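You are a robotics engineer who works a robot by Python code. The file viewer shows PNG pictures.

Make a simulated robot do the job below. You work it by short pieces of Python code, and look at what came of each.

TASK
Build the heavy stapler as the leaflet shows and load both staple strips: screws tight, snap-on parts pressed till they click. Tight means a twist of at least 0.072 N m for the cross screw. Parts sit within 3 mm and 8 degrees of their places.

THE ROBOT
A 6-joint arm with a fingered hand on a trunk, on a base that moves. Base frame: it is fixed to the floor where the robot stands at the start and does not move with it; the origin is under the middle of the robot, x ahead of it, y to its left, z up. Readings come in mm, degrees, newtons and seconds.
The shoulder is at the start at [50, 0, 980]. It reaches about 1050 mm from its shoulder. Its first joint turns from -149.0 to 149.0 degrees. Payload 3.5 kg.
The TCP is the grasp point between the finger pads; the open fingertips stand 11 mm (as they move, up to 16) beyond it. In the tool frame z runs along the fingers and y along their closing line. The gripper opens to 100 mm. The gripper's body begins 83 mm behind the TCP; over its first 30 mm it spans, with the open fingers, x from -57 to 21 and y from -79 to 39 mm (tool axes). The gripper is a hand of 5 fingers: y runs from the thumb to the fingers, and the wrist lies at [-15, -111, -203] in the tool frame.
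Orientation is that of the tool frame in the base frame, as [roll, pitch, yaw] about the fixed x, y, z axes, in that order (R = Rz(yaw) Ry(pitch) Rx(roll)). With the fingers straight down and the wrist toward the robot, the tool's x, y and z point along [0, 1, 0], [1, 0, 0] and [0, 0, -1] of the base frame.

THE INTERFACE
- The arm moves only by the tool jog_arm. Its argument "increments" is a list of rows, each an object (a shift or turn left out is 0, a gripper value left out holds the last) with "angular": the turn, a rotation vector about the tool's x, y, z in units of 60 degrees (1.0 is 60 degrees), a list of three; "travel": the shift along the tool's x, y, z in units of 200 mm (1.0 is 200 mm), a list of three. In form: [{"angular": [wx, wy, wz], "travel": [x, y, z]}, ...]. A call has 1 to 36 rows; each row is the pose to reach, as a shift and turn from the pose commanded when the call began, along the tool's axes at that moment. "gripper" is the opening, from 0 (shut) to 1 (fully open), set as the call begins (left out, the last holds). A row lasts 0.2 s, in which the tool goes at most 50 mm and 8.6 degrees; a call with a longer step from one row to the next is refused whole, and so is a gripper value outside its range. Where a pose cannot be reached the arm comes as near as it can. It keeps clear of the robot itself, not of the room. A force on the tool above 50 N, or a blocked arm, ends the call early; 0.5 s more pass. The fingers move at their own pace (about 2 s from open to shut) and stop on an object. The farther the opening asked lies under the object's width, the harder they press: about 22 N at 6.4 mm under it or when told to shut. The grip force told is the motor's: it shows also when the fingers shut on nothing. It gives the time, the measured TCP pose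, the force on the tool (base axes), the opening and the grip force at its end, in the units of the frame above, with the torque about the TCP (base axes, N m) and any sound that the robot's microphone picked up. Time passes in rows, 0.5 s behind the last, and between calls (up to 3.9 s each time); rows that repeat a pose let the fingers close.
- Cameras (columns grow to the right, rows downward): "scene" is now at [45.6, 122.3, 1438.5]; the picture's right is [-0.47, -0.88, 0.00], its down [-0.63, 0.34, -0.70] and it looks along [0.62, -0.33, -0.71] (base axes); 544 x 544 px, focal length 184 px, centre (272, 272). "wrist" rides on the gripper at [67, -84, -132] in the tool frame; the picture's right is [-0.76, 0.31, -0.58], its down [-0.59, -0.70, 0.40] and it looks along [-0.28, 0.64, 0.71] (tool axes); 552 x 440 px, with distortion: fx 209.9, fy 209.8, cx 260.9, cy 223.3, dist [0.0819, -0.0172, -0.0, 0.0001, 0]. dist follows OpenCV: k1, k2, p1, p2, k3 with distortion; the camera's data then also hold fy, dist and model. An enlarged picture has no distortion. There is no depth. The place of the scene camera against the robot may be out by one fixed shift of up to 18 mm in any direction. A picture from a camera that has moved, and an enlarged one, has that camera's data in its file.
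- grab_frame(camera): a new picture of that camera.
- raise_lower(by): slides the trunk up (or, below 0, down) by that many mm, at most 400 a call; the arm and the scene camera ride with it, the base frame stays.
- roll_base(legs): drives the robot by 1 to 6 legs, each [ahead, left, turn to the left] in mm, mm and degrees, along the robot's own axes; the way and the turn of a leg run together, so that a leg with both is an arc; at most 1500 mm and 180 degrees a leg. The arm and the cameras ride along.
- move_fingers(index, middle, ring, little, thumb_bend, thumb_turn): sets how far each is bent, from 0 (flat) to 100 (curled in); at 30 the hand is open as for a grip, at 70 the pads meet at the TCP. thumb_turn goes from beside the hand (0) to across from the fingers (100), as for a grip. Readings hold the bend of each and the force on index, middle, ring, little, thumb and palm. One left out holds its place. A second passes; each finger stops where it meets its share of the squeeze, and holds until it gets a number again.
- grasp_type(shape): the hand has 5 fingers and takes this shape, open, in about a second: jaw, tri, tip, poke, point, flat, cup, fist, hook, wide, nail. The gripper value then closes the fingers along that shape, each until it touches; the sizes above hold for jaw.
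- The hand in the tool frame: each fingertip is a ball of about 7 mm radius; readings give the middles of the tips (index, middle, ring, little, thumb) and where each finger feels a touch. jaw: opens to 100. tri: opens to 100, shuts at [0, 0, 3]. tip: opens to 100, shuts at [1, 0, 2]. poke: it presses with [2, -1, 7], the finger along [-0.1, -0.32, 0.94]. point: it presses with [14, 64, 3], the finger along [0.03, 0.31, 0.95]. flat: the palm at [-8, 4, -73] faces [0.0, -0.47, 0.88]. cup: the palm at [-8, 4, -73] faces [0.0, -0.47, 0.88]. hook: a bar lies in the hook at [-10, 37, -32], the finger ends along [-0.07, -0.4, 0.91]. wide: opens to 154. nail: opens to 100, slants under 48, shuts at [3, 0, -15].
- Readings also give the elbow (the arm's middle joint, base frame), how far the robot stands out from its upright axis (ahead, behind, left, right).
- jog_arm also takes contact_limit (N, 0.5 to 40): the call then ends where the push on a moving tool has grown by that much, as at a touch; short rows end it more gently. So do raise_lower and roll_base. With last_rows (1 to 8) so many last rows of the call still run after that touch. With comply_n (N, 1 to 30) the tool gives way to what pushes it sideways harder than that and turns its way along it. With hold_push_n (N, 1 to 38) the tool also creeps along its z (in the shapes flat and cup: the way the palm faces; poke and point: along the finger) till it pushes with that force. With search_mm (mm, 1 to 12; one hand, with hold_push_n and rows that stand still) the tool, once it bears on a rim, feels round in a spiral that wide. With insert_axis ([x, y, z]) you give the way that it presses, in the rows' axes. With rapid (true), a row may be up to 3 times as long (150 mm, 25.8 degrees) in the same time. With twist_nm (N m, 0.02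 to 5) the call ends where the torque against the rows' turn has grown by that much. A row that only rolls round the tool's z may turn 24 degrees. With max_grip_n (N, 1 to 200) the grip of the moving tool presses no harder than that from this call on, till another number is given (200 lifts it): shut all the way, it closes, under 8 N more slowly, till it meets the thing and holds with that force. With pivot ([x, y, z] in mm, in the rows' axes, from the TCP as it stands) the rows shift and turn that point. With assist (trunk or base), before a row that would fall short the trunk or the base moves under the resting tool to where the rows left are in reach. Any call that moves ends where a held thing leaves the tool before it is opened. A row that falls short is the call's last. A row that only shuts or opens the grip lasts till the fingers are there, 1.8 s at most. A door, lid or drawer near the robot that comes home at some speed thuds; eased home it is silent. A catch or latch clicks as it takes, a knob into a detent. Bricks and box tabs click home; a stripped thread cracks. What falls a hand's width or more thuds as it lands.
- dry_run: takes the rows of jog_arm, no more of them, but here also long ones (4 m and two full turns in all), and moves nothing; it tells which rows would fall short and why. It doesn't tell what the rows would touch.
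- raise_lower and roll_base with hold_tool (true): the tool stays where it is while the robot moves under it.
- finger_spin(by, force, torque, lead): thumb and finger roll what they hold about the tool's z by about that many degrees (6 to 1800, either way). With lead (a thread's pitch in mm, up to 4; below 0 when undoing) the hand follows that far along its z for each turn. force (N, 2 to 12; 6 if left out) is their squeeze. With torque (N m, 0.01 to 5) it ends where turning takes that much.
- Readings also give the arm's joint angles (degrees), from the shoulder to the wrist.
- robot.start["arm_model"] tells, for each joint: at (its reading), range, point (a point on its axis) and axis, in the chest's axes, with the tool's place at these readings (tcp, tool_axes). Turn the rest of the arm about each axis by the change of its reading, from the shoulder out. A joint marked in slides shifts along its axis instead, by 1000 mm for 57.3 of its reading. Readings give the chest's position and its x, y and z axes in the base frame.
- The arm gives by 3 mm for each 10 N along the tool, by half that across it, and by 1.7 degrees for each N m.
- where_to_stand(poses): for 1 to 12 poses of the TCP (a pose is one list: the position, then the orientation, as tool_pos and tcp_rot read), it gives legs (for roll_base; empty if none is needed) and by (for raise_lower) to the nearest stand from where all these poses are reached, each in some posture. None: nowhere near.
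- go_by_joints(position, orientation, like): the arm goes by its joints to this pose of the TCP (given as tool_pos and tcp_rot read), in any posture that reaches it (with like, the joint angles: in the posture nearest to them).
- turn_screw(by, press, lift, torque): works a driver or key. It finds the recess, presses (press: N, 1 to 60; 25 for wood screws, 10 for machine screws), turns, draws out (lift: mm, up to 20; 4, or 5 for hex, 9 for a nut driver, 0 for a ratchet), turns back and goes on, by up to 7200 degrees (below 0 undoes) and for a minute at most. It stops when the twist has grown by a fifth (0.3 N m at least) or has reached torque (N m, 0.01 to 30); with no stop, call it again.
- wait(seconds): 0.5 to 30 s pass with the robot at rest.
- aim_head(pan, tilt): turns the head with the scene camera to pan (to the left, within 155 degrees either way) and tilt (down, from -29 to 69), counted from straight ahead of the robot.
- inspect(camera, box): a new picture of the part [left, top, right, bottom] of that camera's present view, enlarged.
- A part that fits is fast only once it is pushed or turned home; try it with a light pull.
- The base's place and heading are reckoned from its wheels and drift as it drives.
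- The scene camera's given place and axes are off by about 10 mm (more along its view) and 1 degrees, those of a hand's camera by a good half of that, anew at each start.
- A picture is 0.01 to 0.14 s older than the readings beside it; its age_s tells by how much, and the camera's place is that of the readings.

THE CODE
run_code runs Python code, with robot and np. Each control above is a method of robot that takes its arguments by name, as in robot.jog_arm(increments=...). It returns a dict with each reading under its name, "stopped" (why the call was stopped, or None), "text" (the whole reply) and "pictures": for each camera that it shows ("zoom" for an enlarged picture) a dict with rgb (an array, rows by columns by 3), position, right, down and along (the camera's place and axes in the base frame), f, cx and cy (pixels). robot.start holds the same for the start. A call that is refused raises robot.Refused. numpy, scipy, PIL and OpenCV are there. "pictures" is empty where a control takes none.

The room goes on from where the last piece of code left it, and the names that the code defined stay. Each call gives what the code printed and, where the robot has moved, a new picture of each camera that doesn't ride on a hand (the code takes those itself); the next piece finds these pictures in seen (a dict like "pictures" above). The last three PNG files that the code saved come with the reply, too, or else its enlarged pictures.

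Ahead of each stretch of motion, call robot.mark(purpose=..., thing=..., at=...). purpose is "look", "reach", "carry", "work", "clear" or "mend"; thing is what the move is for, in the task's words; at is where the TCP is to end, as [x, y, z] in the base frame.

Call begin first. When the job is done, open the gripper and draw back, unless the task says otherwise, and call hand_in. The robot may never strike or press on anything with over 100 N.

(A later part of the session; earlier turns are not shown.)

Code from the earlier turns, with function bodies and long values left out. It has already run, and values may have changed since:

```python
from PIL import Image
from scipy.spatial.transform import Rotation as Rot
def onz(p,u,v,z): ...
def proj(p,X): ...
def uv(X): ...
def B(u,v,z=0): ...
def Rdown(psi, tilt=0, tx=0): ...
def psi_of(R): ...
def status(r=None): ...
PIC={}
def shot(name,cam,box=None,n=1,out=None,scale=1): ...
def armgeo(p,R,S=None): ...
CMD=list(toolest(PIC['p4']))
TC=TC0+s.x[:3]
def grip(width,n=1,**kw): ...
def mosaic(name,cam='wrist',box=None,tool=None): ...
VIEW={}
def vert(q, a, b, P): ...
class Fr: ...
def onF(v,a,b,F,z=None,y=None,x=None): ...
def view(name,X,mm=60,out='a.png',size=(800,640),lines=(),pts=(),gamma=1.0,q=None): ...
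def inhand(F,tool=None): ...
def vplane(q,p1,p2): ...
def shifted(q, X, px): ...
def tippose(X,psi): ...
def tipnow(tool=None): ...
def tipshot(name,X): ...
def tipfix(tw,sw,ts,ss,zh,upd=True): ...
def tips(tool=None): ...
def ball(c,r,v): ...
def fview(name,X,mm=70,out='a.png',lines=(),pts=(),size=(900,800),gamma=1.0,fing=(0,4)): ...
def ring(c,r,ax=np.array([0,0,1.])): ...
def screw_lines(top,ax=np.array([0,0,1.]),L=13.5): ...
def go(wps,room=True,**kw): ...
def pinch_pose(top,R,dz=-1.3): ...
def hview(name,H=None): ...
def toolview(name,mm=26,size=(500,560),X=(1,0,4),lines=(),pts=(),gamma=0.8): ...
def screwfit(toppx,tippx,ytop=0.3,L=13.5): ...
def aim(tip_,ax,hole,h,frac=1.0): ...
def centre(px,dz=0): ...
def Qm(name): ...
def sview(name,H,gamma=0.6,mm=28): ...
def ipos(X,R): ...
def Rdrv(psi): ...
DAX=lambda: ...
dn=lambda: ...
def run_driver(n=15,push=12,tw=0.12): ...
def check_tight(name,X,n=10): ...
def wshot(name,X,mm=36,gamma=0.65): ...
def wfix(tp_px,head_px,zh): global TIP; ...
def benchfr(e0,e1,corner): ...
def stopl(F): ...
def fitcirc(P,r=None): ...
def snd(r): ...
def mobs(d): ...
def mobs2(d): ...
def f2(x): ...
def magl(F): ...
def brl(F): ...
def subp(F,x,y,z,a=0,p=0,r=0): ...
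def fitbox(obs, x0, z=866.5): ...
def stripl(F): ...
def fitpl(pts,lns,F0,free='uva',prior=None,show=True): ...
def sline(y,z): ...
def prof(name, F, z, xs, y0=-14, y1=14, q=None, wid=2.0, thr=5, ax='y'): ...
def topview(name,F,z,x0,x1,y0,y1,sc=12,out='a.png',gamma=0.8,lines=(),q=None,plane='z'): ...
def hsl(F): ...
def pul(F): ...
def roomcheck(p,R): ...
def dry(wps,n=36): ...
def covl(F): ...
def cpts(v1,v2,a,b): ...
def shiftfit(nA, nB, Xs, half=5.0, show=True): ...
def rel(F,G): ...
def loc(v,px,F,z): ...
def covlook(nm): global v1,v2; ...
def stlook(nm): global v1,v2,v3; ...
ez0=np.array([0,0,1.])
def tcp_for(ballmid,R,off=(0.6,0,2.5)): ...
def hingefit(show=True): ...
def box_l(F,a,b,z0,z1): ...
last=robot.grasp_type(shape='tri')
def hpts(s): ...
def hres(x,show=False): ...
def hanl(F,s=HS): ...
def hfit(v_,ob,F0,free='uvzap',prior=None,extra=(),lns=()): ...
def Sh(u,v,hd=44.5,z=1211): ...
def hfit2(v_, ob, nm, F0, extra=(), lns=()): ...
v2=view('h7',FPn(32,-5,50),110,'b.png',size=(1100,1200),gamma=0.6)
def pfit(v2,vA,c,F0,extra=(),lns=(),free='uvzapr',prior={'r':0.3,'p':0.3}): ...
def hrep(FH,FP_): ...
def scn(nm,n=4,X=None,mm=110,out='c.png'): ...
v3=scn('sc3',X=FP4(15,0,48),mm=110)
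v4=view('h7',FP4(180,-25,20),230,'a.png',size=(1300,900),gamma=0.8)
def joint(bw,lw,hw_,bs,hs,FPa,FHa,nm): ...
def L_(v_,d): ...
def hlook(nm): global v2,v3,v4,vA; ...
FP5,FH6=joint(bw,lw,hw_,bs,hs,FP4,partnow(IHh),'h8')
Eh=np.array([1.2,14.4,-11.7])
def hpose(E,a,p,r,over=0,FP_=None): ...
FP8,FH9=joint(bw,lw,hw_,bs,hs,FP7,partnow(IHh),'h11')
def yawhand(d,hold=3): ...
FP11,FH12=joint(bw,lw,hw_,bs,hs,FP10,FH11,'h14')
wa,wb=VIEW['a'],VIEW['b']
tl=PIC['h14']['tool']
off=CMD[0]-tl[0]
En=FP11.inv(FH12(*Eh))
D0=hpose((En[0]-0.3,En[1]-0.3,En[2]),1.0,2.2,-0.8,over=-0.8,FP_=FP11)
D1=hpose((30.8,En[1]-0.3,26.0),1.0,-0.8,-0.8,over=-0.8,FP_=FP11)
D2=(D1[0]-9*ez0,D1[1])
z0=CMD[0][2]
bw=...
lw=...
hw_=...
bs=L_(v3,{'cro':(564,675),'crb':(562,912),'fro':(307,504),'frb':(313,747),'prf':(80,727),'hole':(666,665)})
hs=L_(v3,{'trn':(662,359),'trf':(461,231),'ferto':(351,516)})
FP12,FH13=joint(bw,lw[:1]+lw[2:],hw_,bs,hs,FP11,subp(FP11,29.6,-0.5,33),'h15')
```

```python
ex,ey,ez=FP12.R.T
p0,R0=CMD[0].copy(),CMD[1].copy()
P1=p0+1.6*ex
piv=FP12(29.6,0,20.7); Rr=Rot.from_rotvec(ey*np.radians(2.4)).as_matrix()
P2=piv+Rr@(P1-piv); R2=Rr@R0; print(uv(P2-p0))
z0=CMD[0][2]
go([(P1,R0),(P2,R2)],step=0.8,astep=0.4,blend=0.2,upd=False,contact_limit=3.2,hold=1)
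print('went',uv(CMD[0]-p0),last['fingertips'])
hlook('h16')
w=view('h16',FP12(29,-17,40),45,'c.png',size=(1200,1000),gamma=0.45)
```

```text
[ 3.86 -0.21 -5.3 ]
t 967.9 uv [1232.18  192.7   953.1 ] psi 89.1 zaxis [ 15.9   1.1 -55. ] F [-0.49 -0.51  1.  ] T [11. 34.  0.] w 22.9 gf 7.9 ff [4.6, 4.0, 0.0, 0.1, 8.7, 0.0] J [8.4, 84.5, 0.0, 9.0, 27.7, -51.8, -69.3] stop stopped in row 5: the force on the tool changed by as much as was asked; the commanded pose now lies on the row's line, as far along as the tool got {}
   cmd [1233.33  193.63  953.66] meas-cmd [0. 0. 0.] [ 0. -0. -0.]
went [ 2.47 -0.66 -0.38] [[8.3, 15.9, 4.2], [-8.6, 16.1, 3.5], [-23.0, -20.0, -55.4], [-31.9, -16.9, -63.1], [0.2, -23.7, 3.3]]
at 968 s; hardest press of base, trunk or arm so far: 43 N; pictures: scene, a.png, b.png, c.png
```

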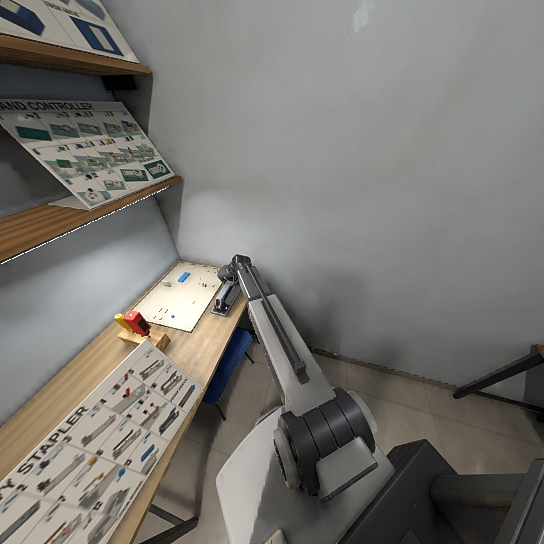

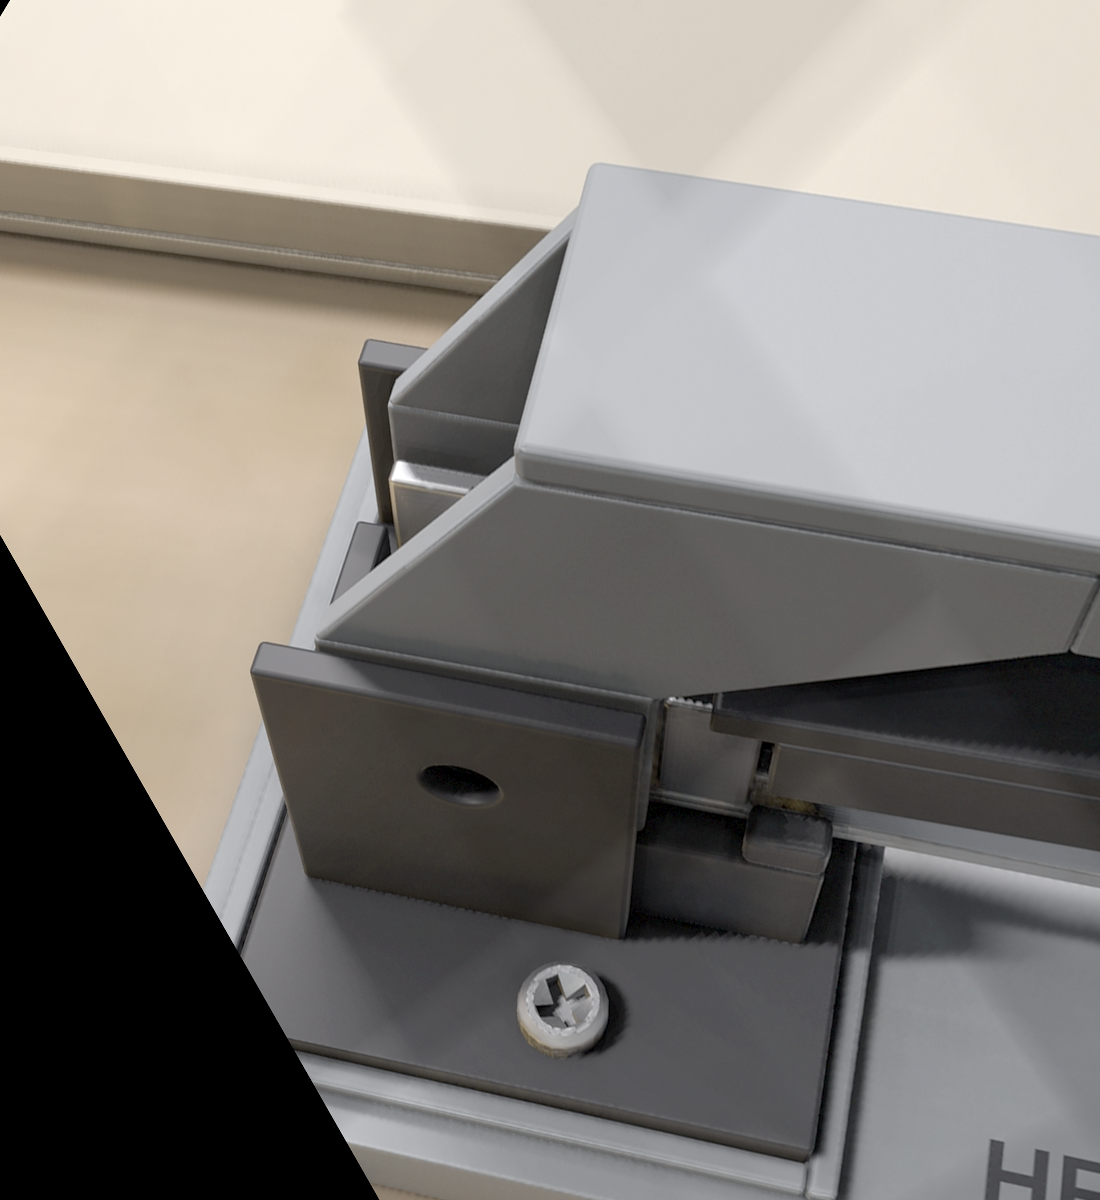

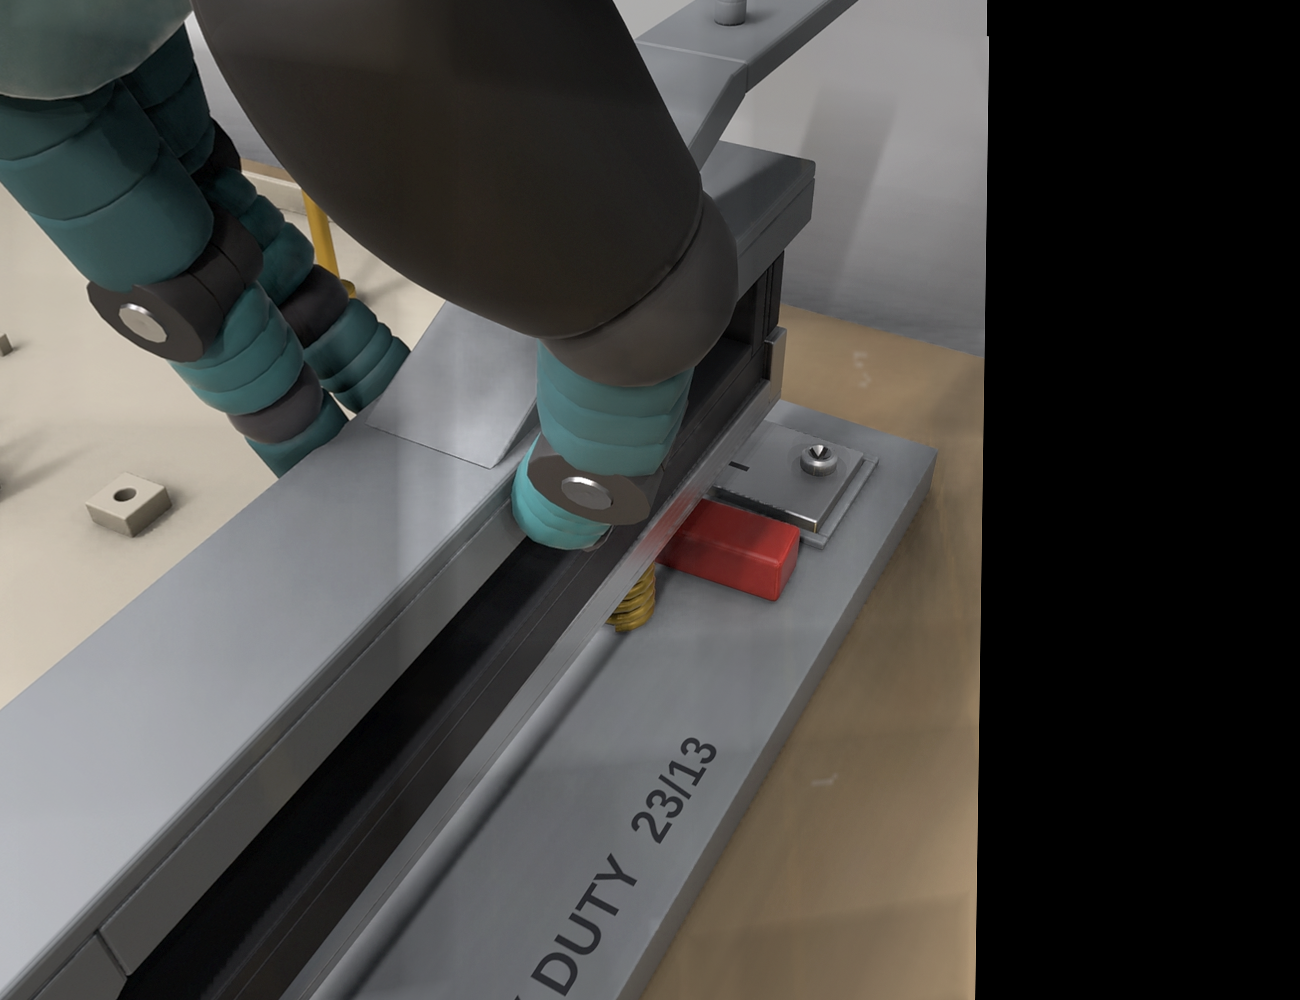

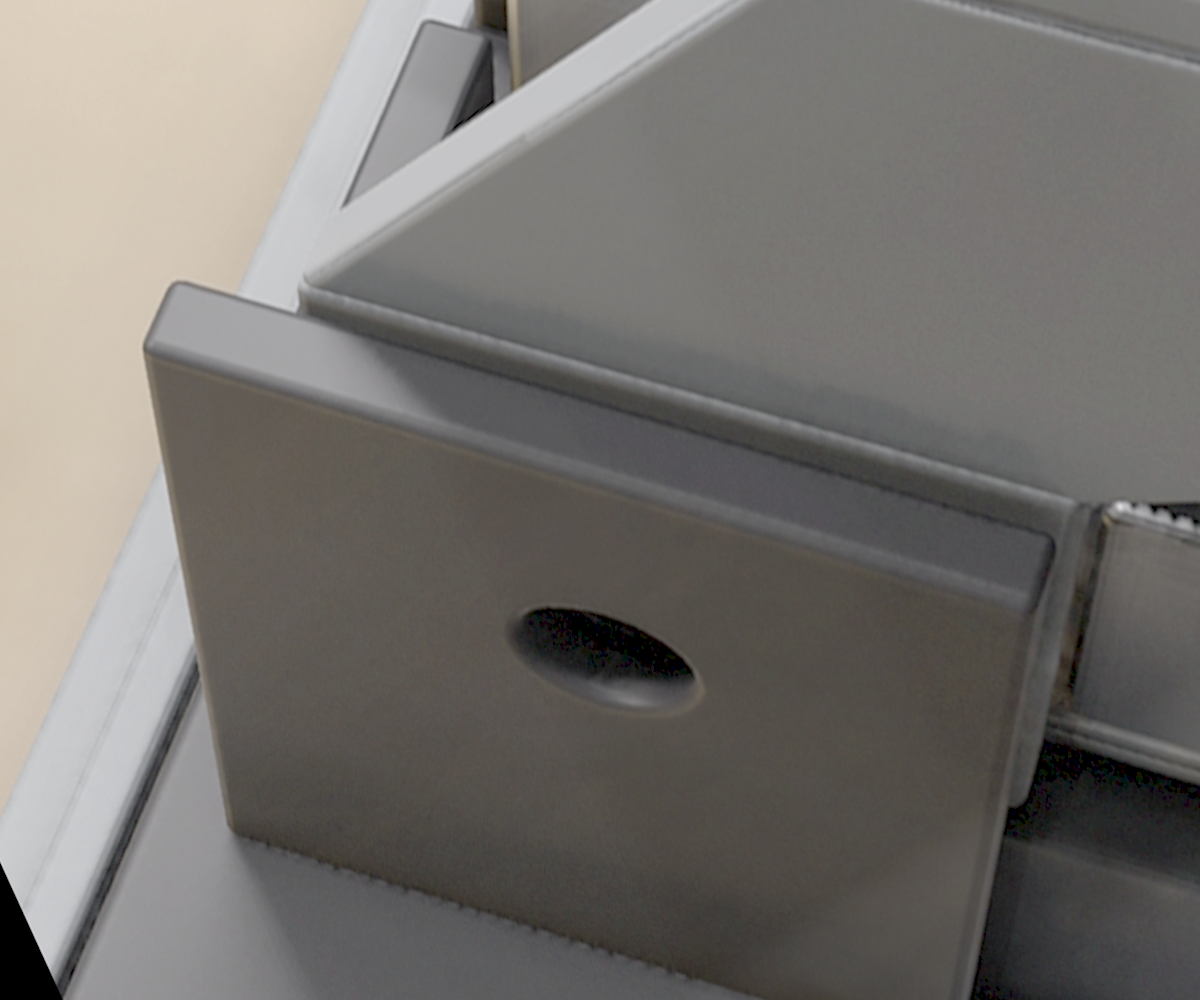

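```python
bw=L_(v2,{'cro':(250,673),'cri':(261,642),'cfo':(637,746),'cfi':(646,714),'hole':(460,786),'cfb':(620,939),'crb':(306,875),'fro':(365,339)})+[(v2,(11.9,15.7,46.4),(358,364)),(v4,'pc',(938,451))]
lw=[(v4,(0,-43.6,0),(288,-43.6,0),(620,999)),(v2,(0,-43.6,0),(0,43.6,0),(205,890)),(v2,(0,-43.6,0),(0,43.6,0),(365,431))]
hw_=L_(v2,{'ert':(315,641),'eft':(650,699),'trn':(514,451),'trf':(593,162),'fert':(388,405),'fsb':(1070,651),'efb':(639,831)})+[(v4,'rfn',(492,469)),(v4,'rff',(364,425)),(v4,'cfb',(811,220)),(v4,'cft',(816,164)),(v4,'rtn',(748,64))]
FP13,FH14=joint(bw,lw,hw_,[],[],FP12,FH13,'h16')
print('front flange bottom',FP13.inv(FH14(222,0,32)).round(2),FP13.inv(FH14(170,0,42.6)).round(2),FP13.inv(FH14(222,0,42.6)).round(2))
print('ear corners on y=-14.8',onF(v2,315,641,FP13,y=-14.8),onF(v2,650,699,FP13,y=-14.8),onF(v2,639,831,FP13,y=-14.8),'far',onF(v2,388,405,FP13,y=11.1),'mag far ear',onF(v2,389,479,FP13,z=40.3),onF(v2,396,461,FP13,z=40.3))
print('nose',onF(v4,787,331,FP13,z=40.7),onF(v4,787,331,FP13,x=259.5),'guide',onF(v4,783,251,FP13,x=260))
full=robot.grab_frame(camera='scene')['pictures']['scene']; c=proj(full,FP13(200,0,55))[0]
shot('h16t','scene',[c[0]-45,c[1]-45,c[0]+45,c[1]+45],n=4)
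view('h16t',FP13(190,0,55),200,'a.png',size=(1000,1000),gamma=0.6)
```

```text
Fr(1077.83,196.04,876.14,-3.00,p=-0.15,r=-0.23) Fr(1107.58,194.49,909.73,-2.25,p=-0.73,r=0.27)
[0.3 0.1 0.1 0.3 0.1 0.2 0.2 0.7 0.4 0.3 0.4 0.2 0.4 0.3 0.1 0.2 0.4 0.2
 0.9 0.1 0.7 1.3] [-0.6 -0.8 -0.6] grip [127.1   1.6  39.2]
  handle x 0 [29.87 -0.12 33.51]
  handle x 127 [156.85   1.54  34.81]
  handle x 170 [199.85   2.11  35.25]
  handle x 222 [251.84   2.79  35.78]
  ear bottoms [ 16.58 -14.59  21.55] [ 46.18 -14.2   21.85]
front flange bottom [251.52   2.5   67.78] [199.42   1.73  77.85] [251.41   2.41  78.38]
ear corners on y=-14.8 [ 16.47 -14.8   46.79] [ 45.85 -14.8   48.11] [ 45.93 -14.8   22.46] far [15.87 11.1  47.36] mag far ear [16.35  7.74 40.3 ] [16.43  9.96 40.3 ]
nose [261.72  -9.49  40.7 ] [259.5  -10.36  42.23] guide [260.    -7.59  61.55]
at 968 s; hardest press of base, trunk or arm so far: 43 N; pictures: a.png
```

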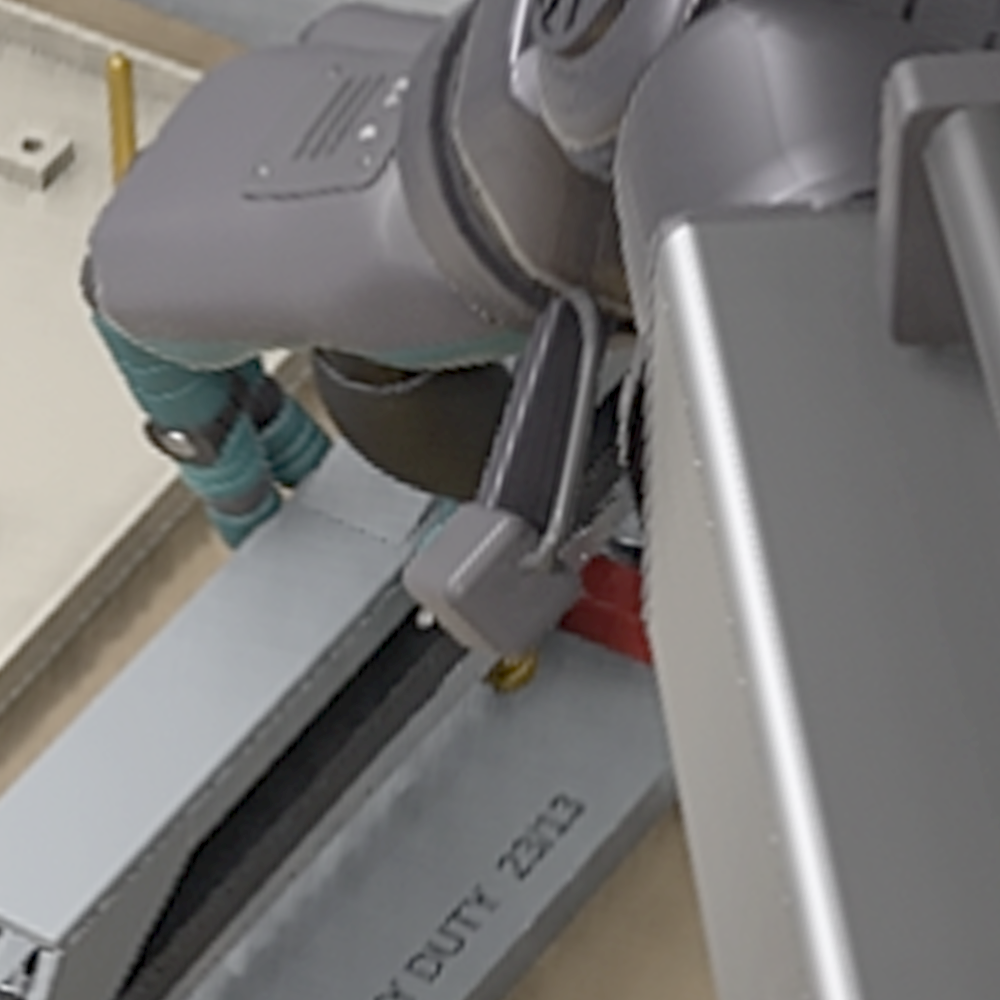

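```python
robot.mark(purpose='clear',thing='handle',at=(CMD[0]+45*ez0).tolist())
grip(50,3,max_grip_n=200); status()
hlook('h17')
w=view('h17',FP12(29,-17,40),45,'b.png',size=(1000,800),gamma=0.45)
vp=view('h6',B(1361,338,890),75,'c.png',size=(800,900),gamma=0.8)
```

```text
t 970.1 uv [1232.34  192.83  953.2 ] psi 89.1 zaxis [ 15.9   1.1 -55. ] F [0.35 0.53 0.7 ] T [18. 26. 10.] w 52.6 gf 0.1 ff [0.0, 0.1, 0.0, 0.0, 0.0, 0.0] J [8.4, 84.5, 0.0, 9.0, 27.7, -51.8, -69.3] stop None {}
at 970 s; hardest press of base, trunk or arm so far: 43 N; pictures: scene, a.png, b.png, c.png
```

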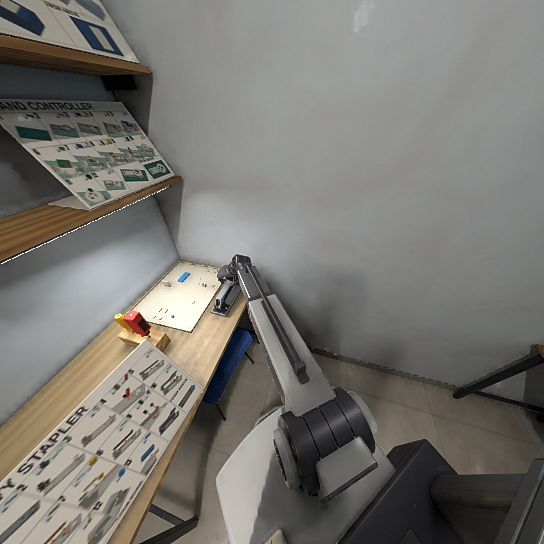

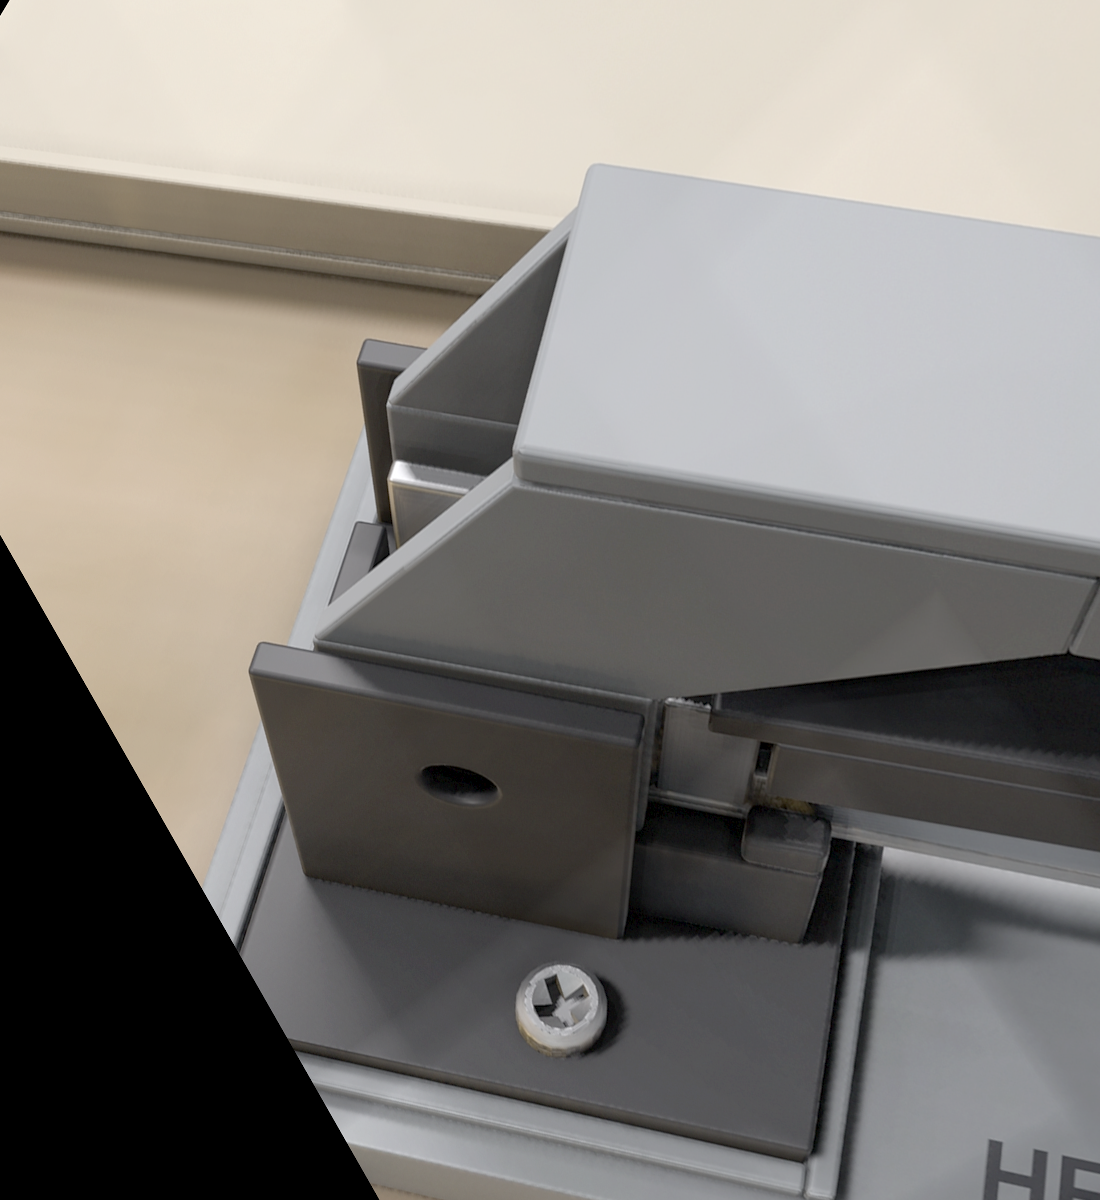

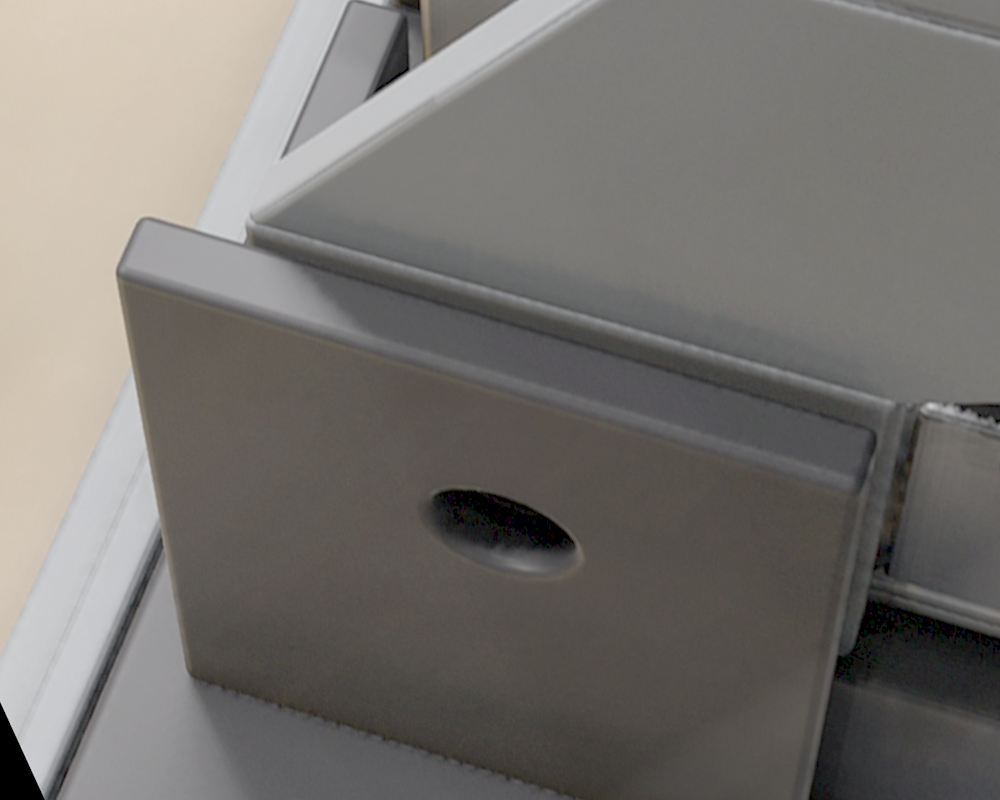

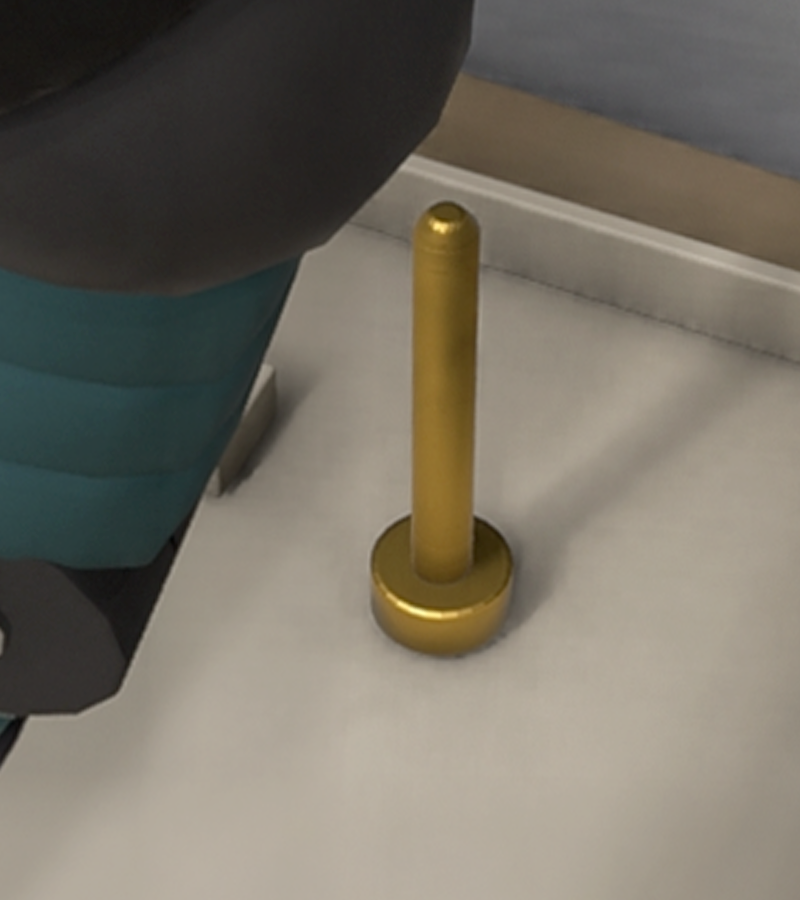

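```python
Pp=onz(vp,442,566,872.3); print('head top centre',uv(Pp),'tip',vert(vp,446,211,Pp),'bottom near',uv(onz(vp,443,657,866.5)))
PIN=Pp.copy(); PIN[2]=866.5
print('head dia',np.linalg.norm(onz(vp,370,568,872.3)-onz(vp,515,568,872.3)),'shank',np.linalg.norm(onz(vp,413,400,893)-onz(vp,476,400,893)))
F0_=Fr(0,0,0,0)
topview('h6',F0_,866.5,940,1420,250,620,sc=2.8,out='a.png')
full=robot.grab_frame(camera='scene')['pictures']['scene']; pp=proj(full,np.array([B(700,100,860),B(700,600,1100),B(1200,100,860),B(1200,600,860)]))
mosaic('sc5','scene',box=[pp[:,0].min(),pp[:,1].min(),pp[:,0].max(),pp[:,1].max()])
view('sc5',B(960,340,900),600,'b.png',size=(1100,1000),gamma=0.8)
```

```text
head top centre [1363.46  334.61  872.3 ] tip (np.float64(920.0805811216939), np.float64(0.06808529810532138)) bottom near [1357.38  331.77  866.5 ]
head dia 14.145726798749083 shank 5.910302158720003
at 970 s; hardest press of base, trunk or arm so far: 43 N; pictures: a.png, b.png
```

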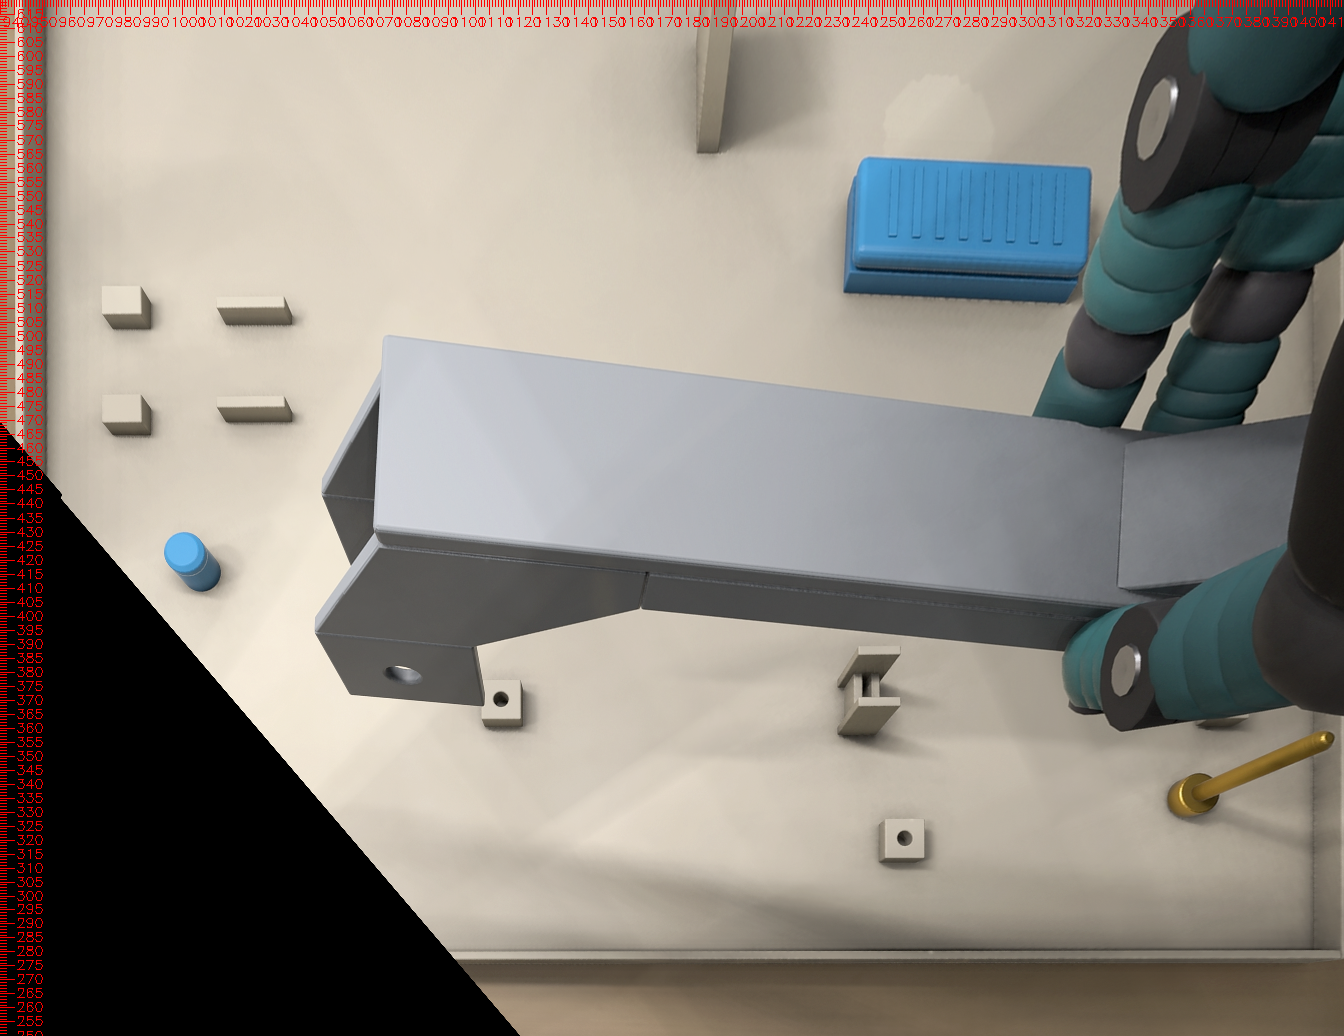

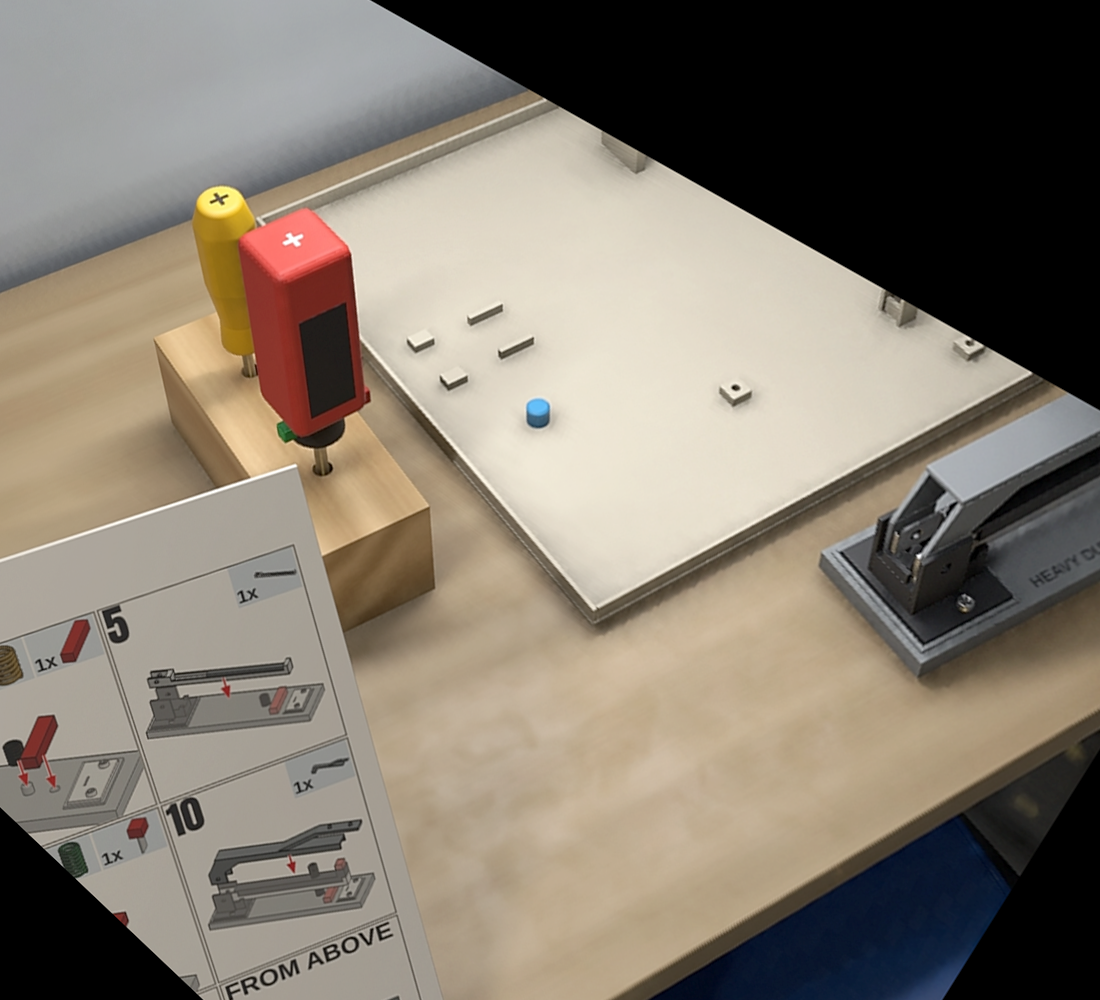

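```python
status()
vb=VIEW['b']
for nm_,px,z in (('tray corner',(597,624),860),('block corner',(434,589),860),('cap',(538,420),866.5),('holder',(735,396),866.5),('plate corner',(920,676),860)):
    print(nm_,uv(onz(vb,*px,z)))
Pc=onz(vb,434,589,860); print('block top',vert(vb,431,508,Pc)); zt=vert(vb,431,508,Pc)[0]
Ph_=onz(vb,322,469,zt); print('driver hole',uv(Ph_),'top',vert(vb,295,241,Ph_))
Py=onz(vb,249,371,zt); print('yellow',uv(Py),vert(vb,219,201,Py))
def Rins(b,phi,sgn=1):
    # hand for work along the hinge axis: lean b about the closing line, roll phi about the hinge axis (phi<0 leans to the stapler's front)
    return Rot.from_rotvec(FP13.R[:,1]*np.radians(-phi)).as_matrix()@Rdown(FP13.a,b*sgn)
for nm_,p,R in [('pick',B(1363.5,334.6,885),Rdown(0,25)),('pick+',B(1363.5,334.6,935),Rdown(0,25)),('piv0',B(1170,410,886),Rdown(10,0)),('piv1',B(1170,425,878),Rdown(10,38)),
   ('piv0b',B(1060,370,886),Rdown(0,-5)),('piv1b',B(1060,385,878),Rdown(0,40)),
   ('ins0',FP13(29.6,-62,32.4),Rins(30,-40)),('ins1',FP13(29.6,-26,32.4),Rins(30,-40)),('ins0 -20',FP13(29.6,-62,32.4),Rins(30,-20))]:
    print(nm_,armgeo(p,R),'cam',uv(p+R@TC),roomcheck(p,R))
```

```text
t 970.1 uv [1232.34  192.83  953.2 ] psi 89.1 zaxis [ 15.9   1.1 -55. ] F [0.35 0.53 0.7 ] T [18. 26. 10.] w 52.6 gf 0.1 ff [0.0, 0.1, 0.0, 0.0, 0.0, 0.0] J [8.4, 84.5, 0.0, 9.0, 27.7, -51.8, -69.3] stop None {}
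tray corner [951.15 280.61 860.  ]
block corner [889.95 350.13 860.  ]
cap [1004.33  419.47  866.5 ]
holder [1113.1   370.65  866.5 ]
plate corner [1074.46  157.36  860.  ]
block top (np.float64(928.9112077740466), np.float64(1.6838851337919305))
driver hole [857.22 404.77 928.91] top (np.float64(1089.4780557199038), np.float64(2.275912413706763))
yellow [858.87 491.25 928.91] (np.float64(1051.9853013353445), np.float64(0.16663202992649973))
pick {'W': array([1252.5 ,  235.21, 1062.64]), 'L': 796, 'elev': -11, 'bend': 37} cam [1274.24  342.19 1035.5 ] []
pick+ {'W': array([1252.5 ,  235.21, 1112.64]), 'L': 788, 'elev': -7, 'bend': 41} cam [1274.24  342.19 1085.5 ] []
piv0 {'W': array([1063.29,  375.95, 1089.  ]), 'L': 782, 'elev': -9, 'bend': 60} cam [1069.86  463.91 1019.19] []
piv1 {'W': array([1084.44,  271.  , 1028.73]), 'L': 720, 'elev': -15, 'bend': 25} cam [1086.69  383.44 1026.35] []
piv0b {'W': array([ 949.  ,  372.75, 1089.53]), 'L': 730, 'elev': -10, 'bend': 73} cam [ 970.74  451.82 1012.54] []
piv1b {'W': array([ 949.  ,  243.02, 1023.87]), 'L': 630, 'elev': -17, 'bend': 28} cam [ 970.74  353.38 1025.34] []
ins0 {'W': array([1120.91,   17.3 , 1109.24]), 'L': 552, 'elev': -11, 'bend': 65} cam [1132.15  125.76 1081.6 ] []
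ins1 {'W': array([1122.79,   53.25, 1109.1 ]), 'L': 574, 'elev': -10, 'bend': 65} cam [1134.03  161.71 1081.46] []
ins0 -20 {'W': array([1051.24,   20.94, 1105.  ]), 'L': 500, 'elev': -12, 'bend': 47} cam [1071.44  128.94 1080.9 ] []
at 970 s; hardest press of base, trunk or arm so far: 43 N; pictures: none, as the robot has not moved
```

```python
import inspect as _i
status()
```

```text
t 970.1 uv [1232.34  192.83  953.2 ] psi 89.1 zaxis [ 15.9   1.1 -55. ] F [0.35 0.53 0.7 ] T [18. 26. 10.] w 52.6 gf 0.1 ff [0.0, 0.1, 0.0, 0.0, 0.0, 0.0] J [8.4, 84.5, 0.0, 9.0, 27.7, -51.8, -69.3] stop None {}
at 970 s; hardest press of base, trunk or arm so far: 43 N; pictures: none, as the robot has not moved
```

```python
print(list(PIC.keys())[-40:])
full=robot.grab_frame(camera='scene')['pictures']['scene']
Image.fromarray(full['rgb']).resize((1088,1088),Image.BICUBIC).save('a.png')
print(PIN, uv(PIN) if PIN[2]<900 and abs(PIN[0]-1363)>5 else '')
```

```text
['gs4', 'gs5', 'gs6', 'bl1', 'bl2', 'bl3', 'bl4', 'bl5', 'bl6', 'bl7', 'bl8', 'h1', 'h2', 'h3', 'h4', 'h5', 'h6', 'h7', 'h8', 'h8s', 'h9', 'h9s', 'h10', 'h10s', 'h11', 'h11s', 'h12', 'h12s', 'h13', 'h13s', 'h14', 'h14s', 'h15', 'h15s', 'h16', 'h16s', 'h16t', 'h17', 'h17s', 'sc5']
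[1281.93 -572.4   866.5 ] [1363.46  334.61  866.5 ]
at 970 s; hardest press of base, trunk or arm so far: 43 N; pictures: a.png
```

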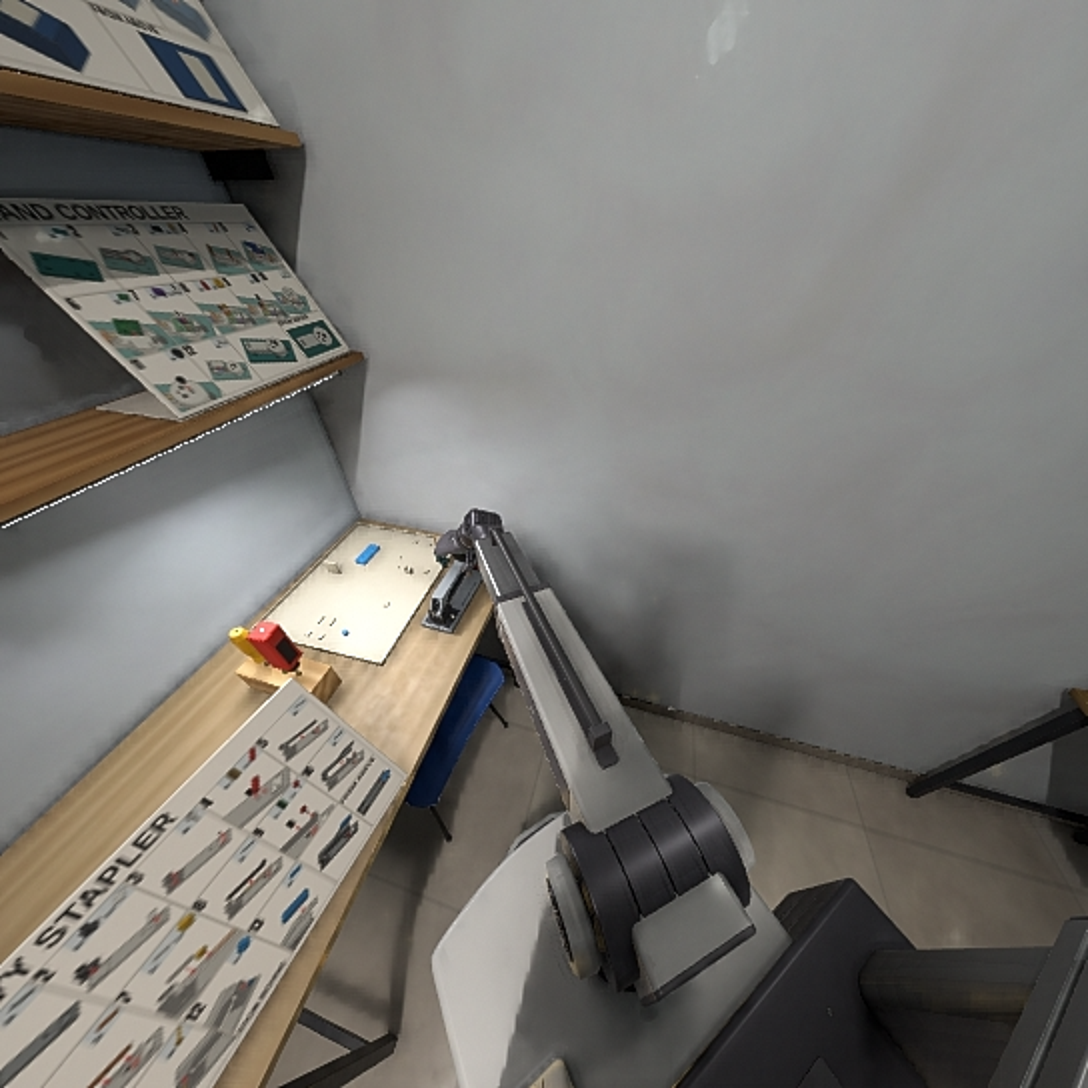

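```python
m=mosaic('lf9',cam='scene',box=[70,370,210,544])
im=Image.fromarray(m['rgb']).rotate(-50,resample=Image.BICUBIC,expand=True); print(im.size); im.save('a.png')
m=mosaic('tr9',cam='scene',box=[110,245,260,345])
Image.fromarray(m['rgb']).resize((m['rgb'].shape[1]*3//2,m['rgb'].shape[0]*3//2),Image.BICUBIC).save('b.png')
print([k for k in PIC if k.startswith('l') or k.startswith('p')])
```

```text
(1368, 1344)
['p1', 'p2', 'p3', 'p4', 'p5', 'p6', 'p7', 'p8', 'p9', 'p10', 'lf1', 'lf2', 'lf3', 'lf4', 'pu1', 'pu2', 'pu3', 'pu4', 'pu5', 'pu6', 'pus', 'pu7', 'pu8', 'pu9', 'lf9']
at 970 s; hardest press of base, trunk or arm so far: 43 N; pictures: a.png, b.png
```

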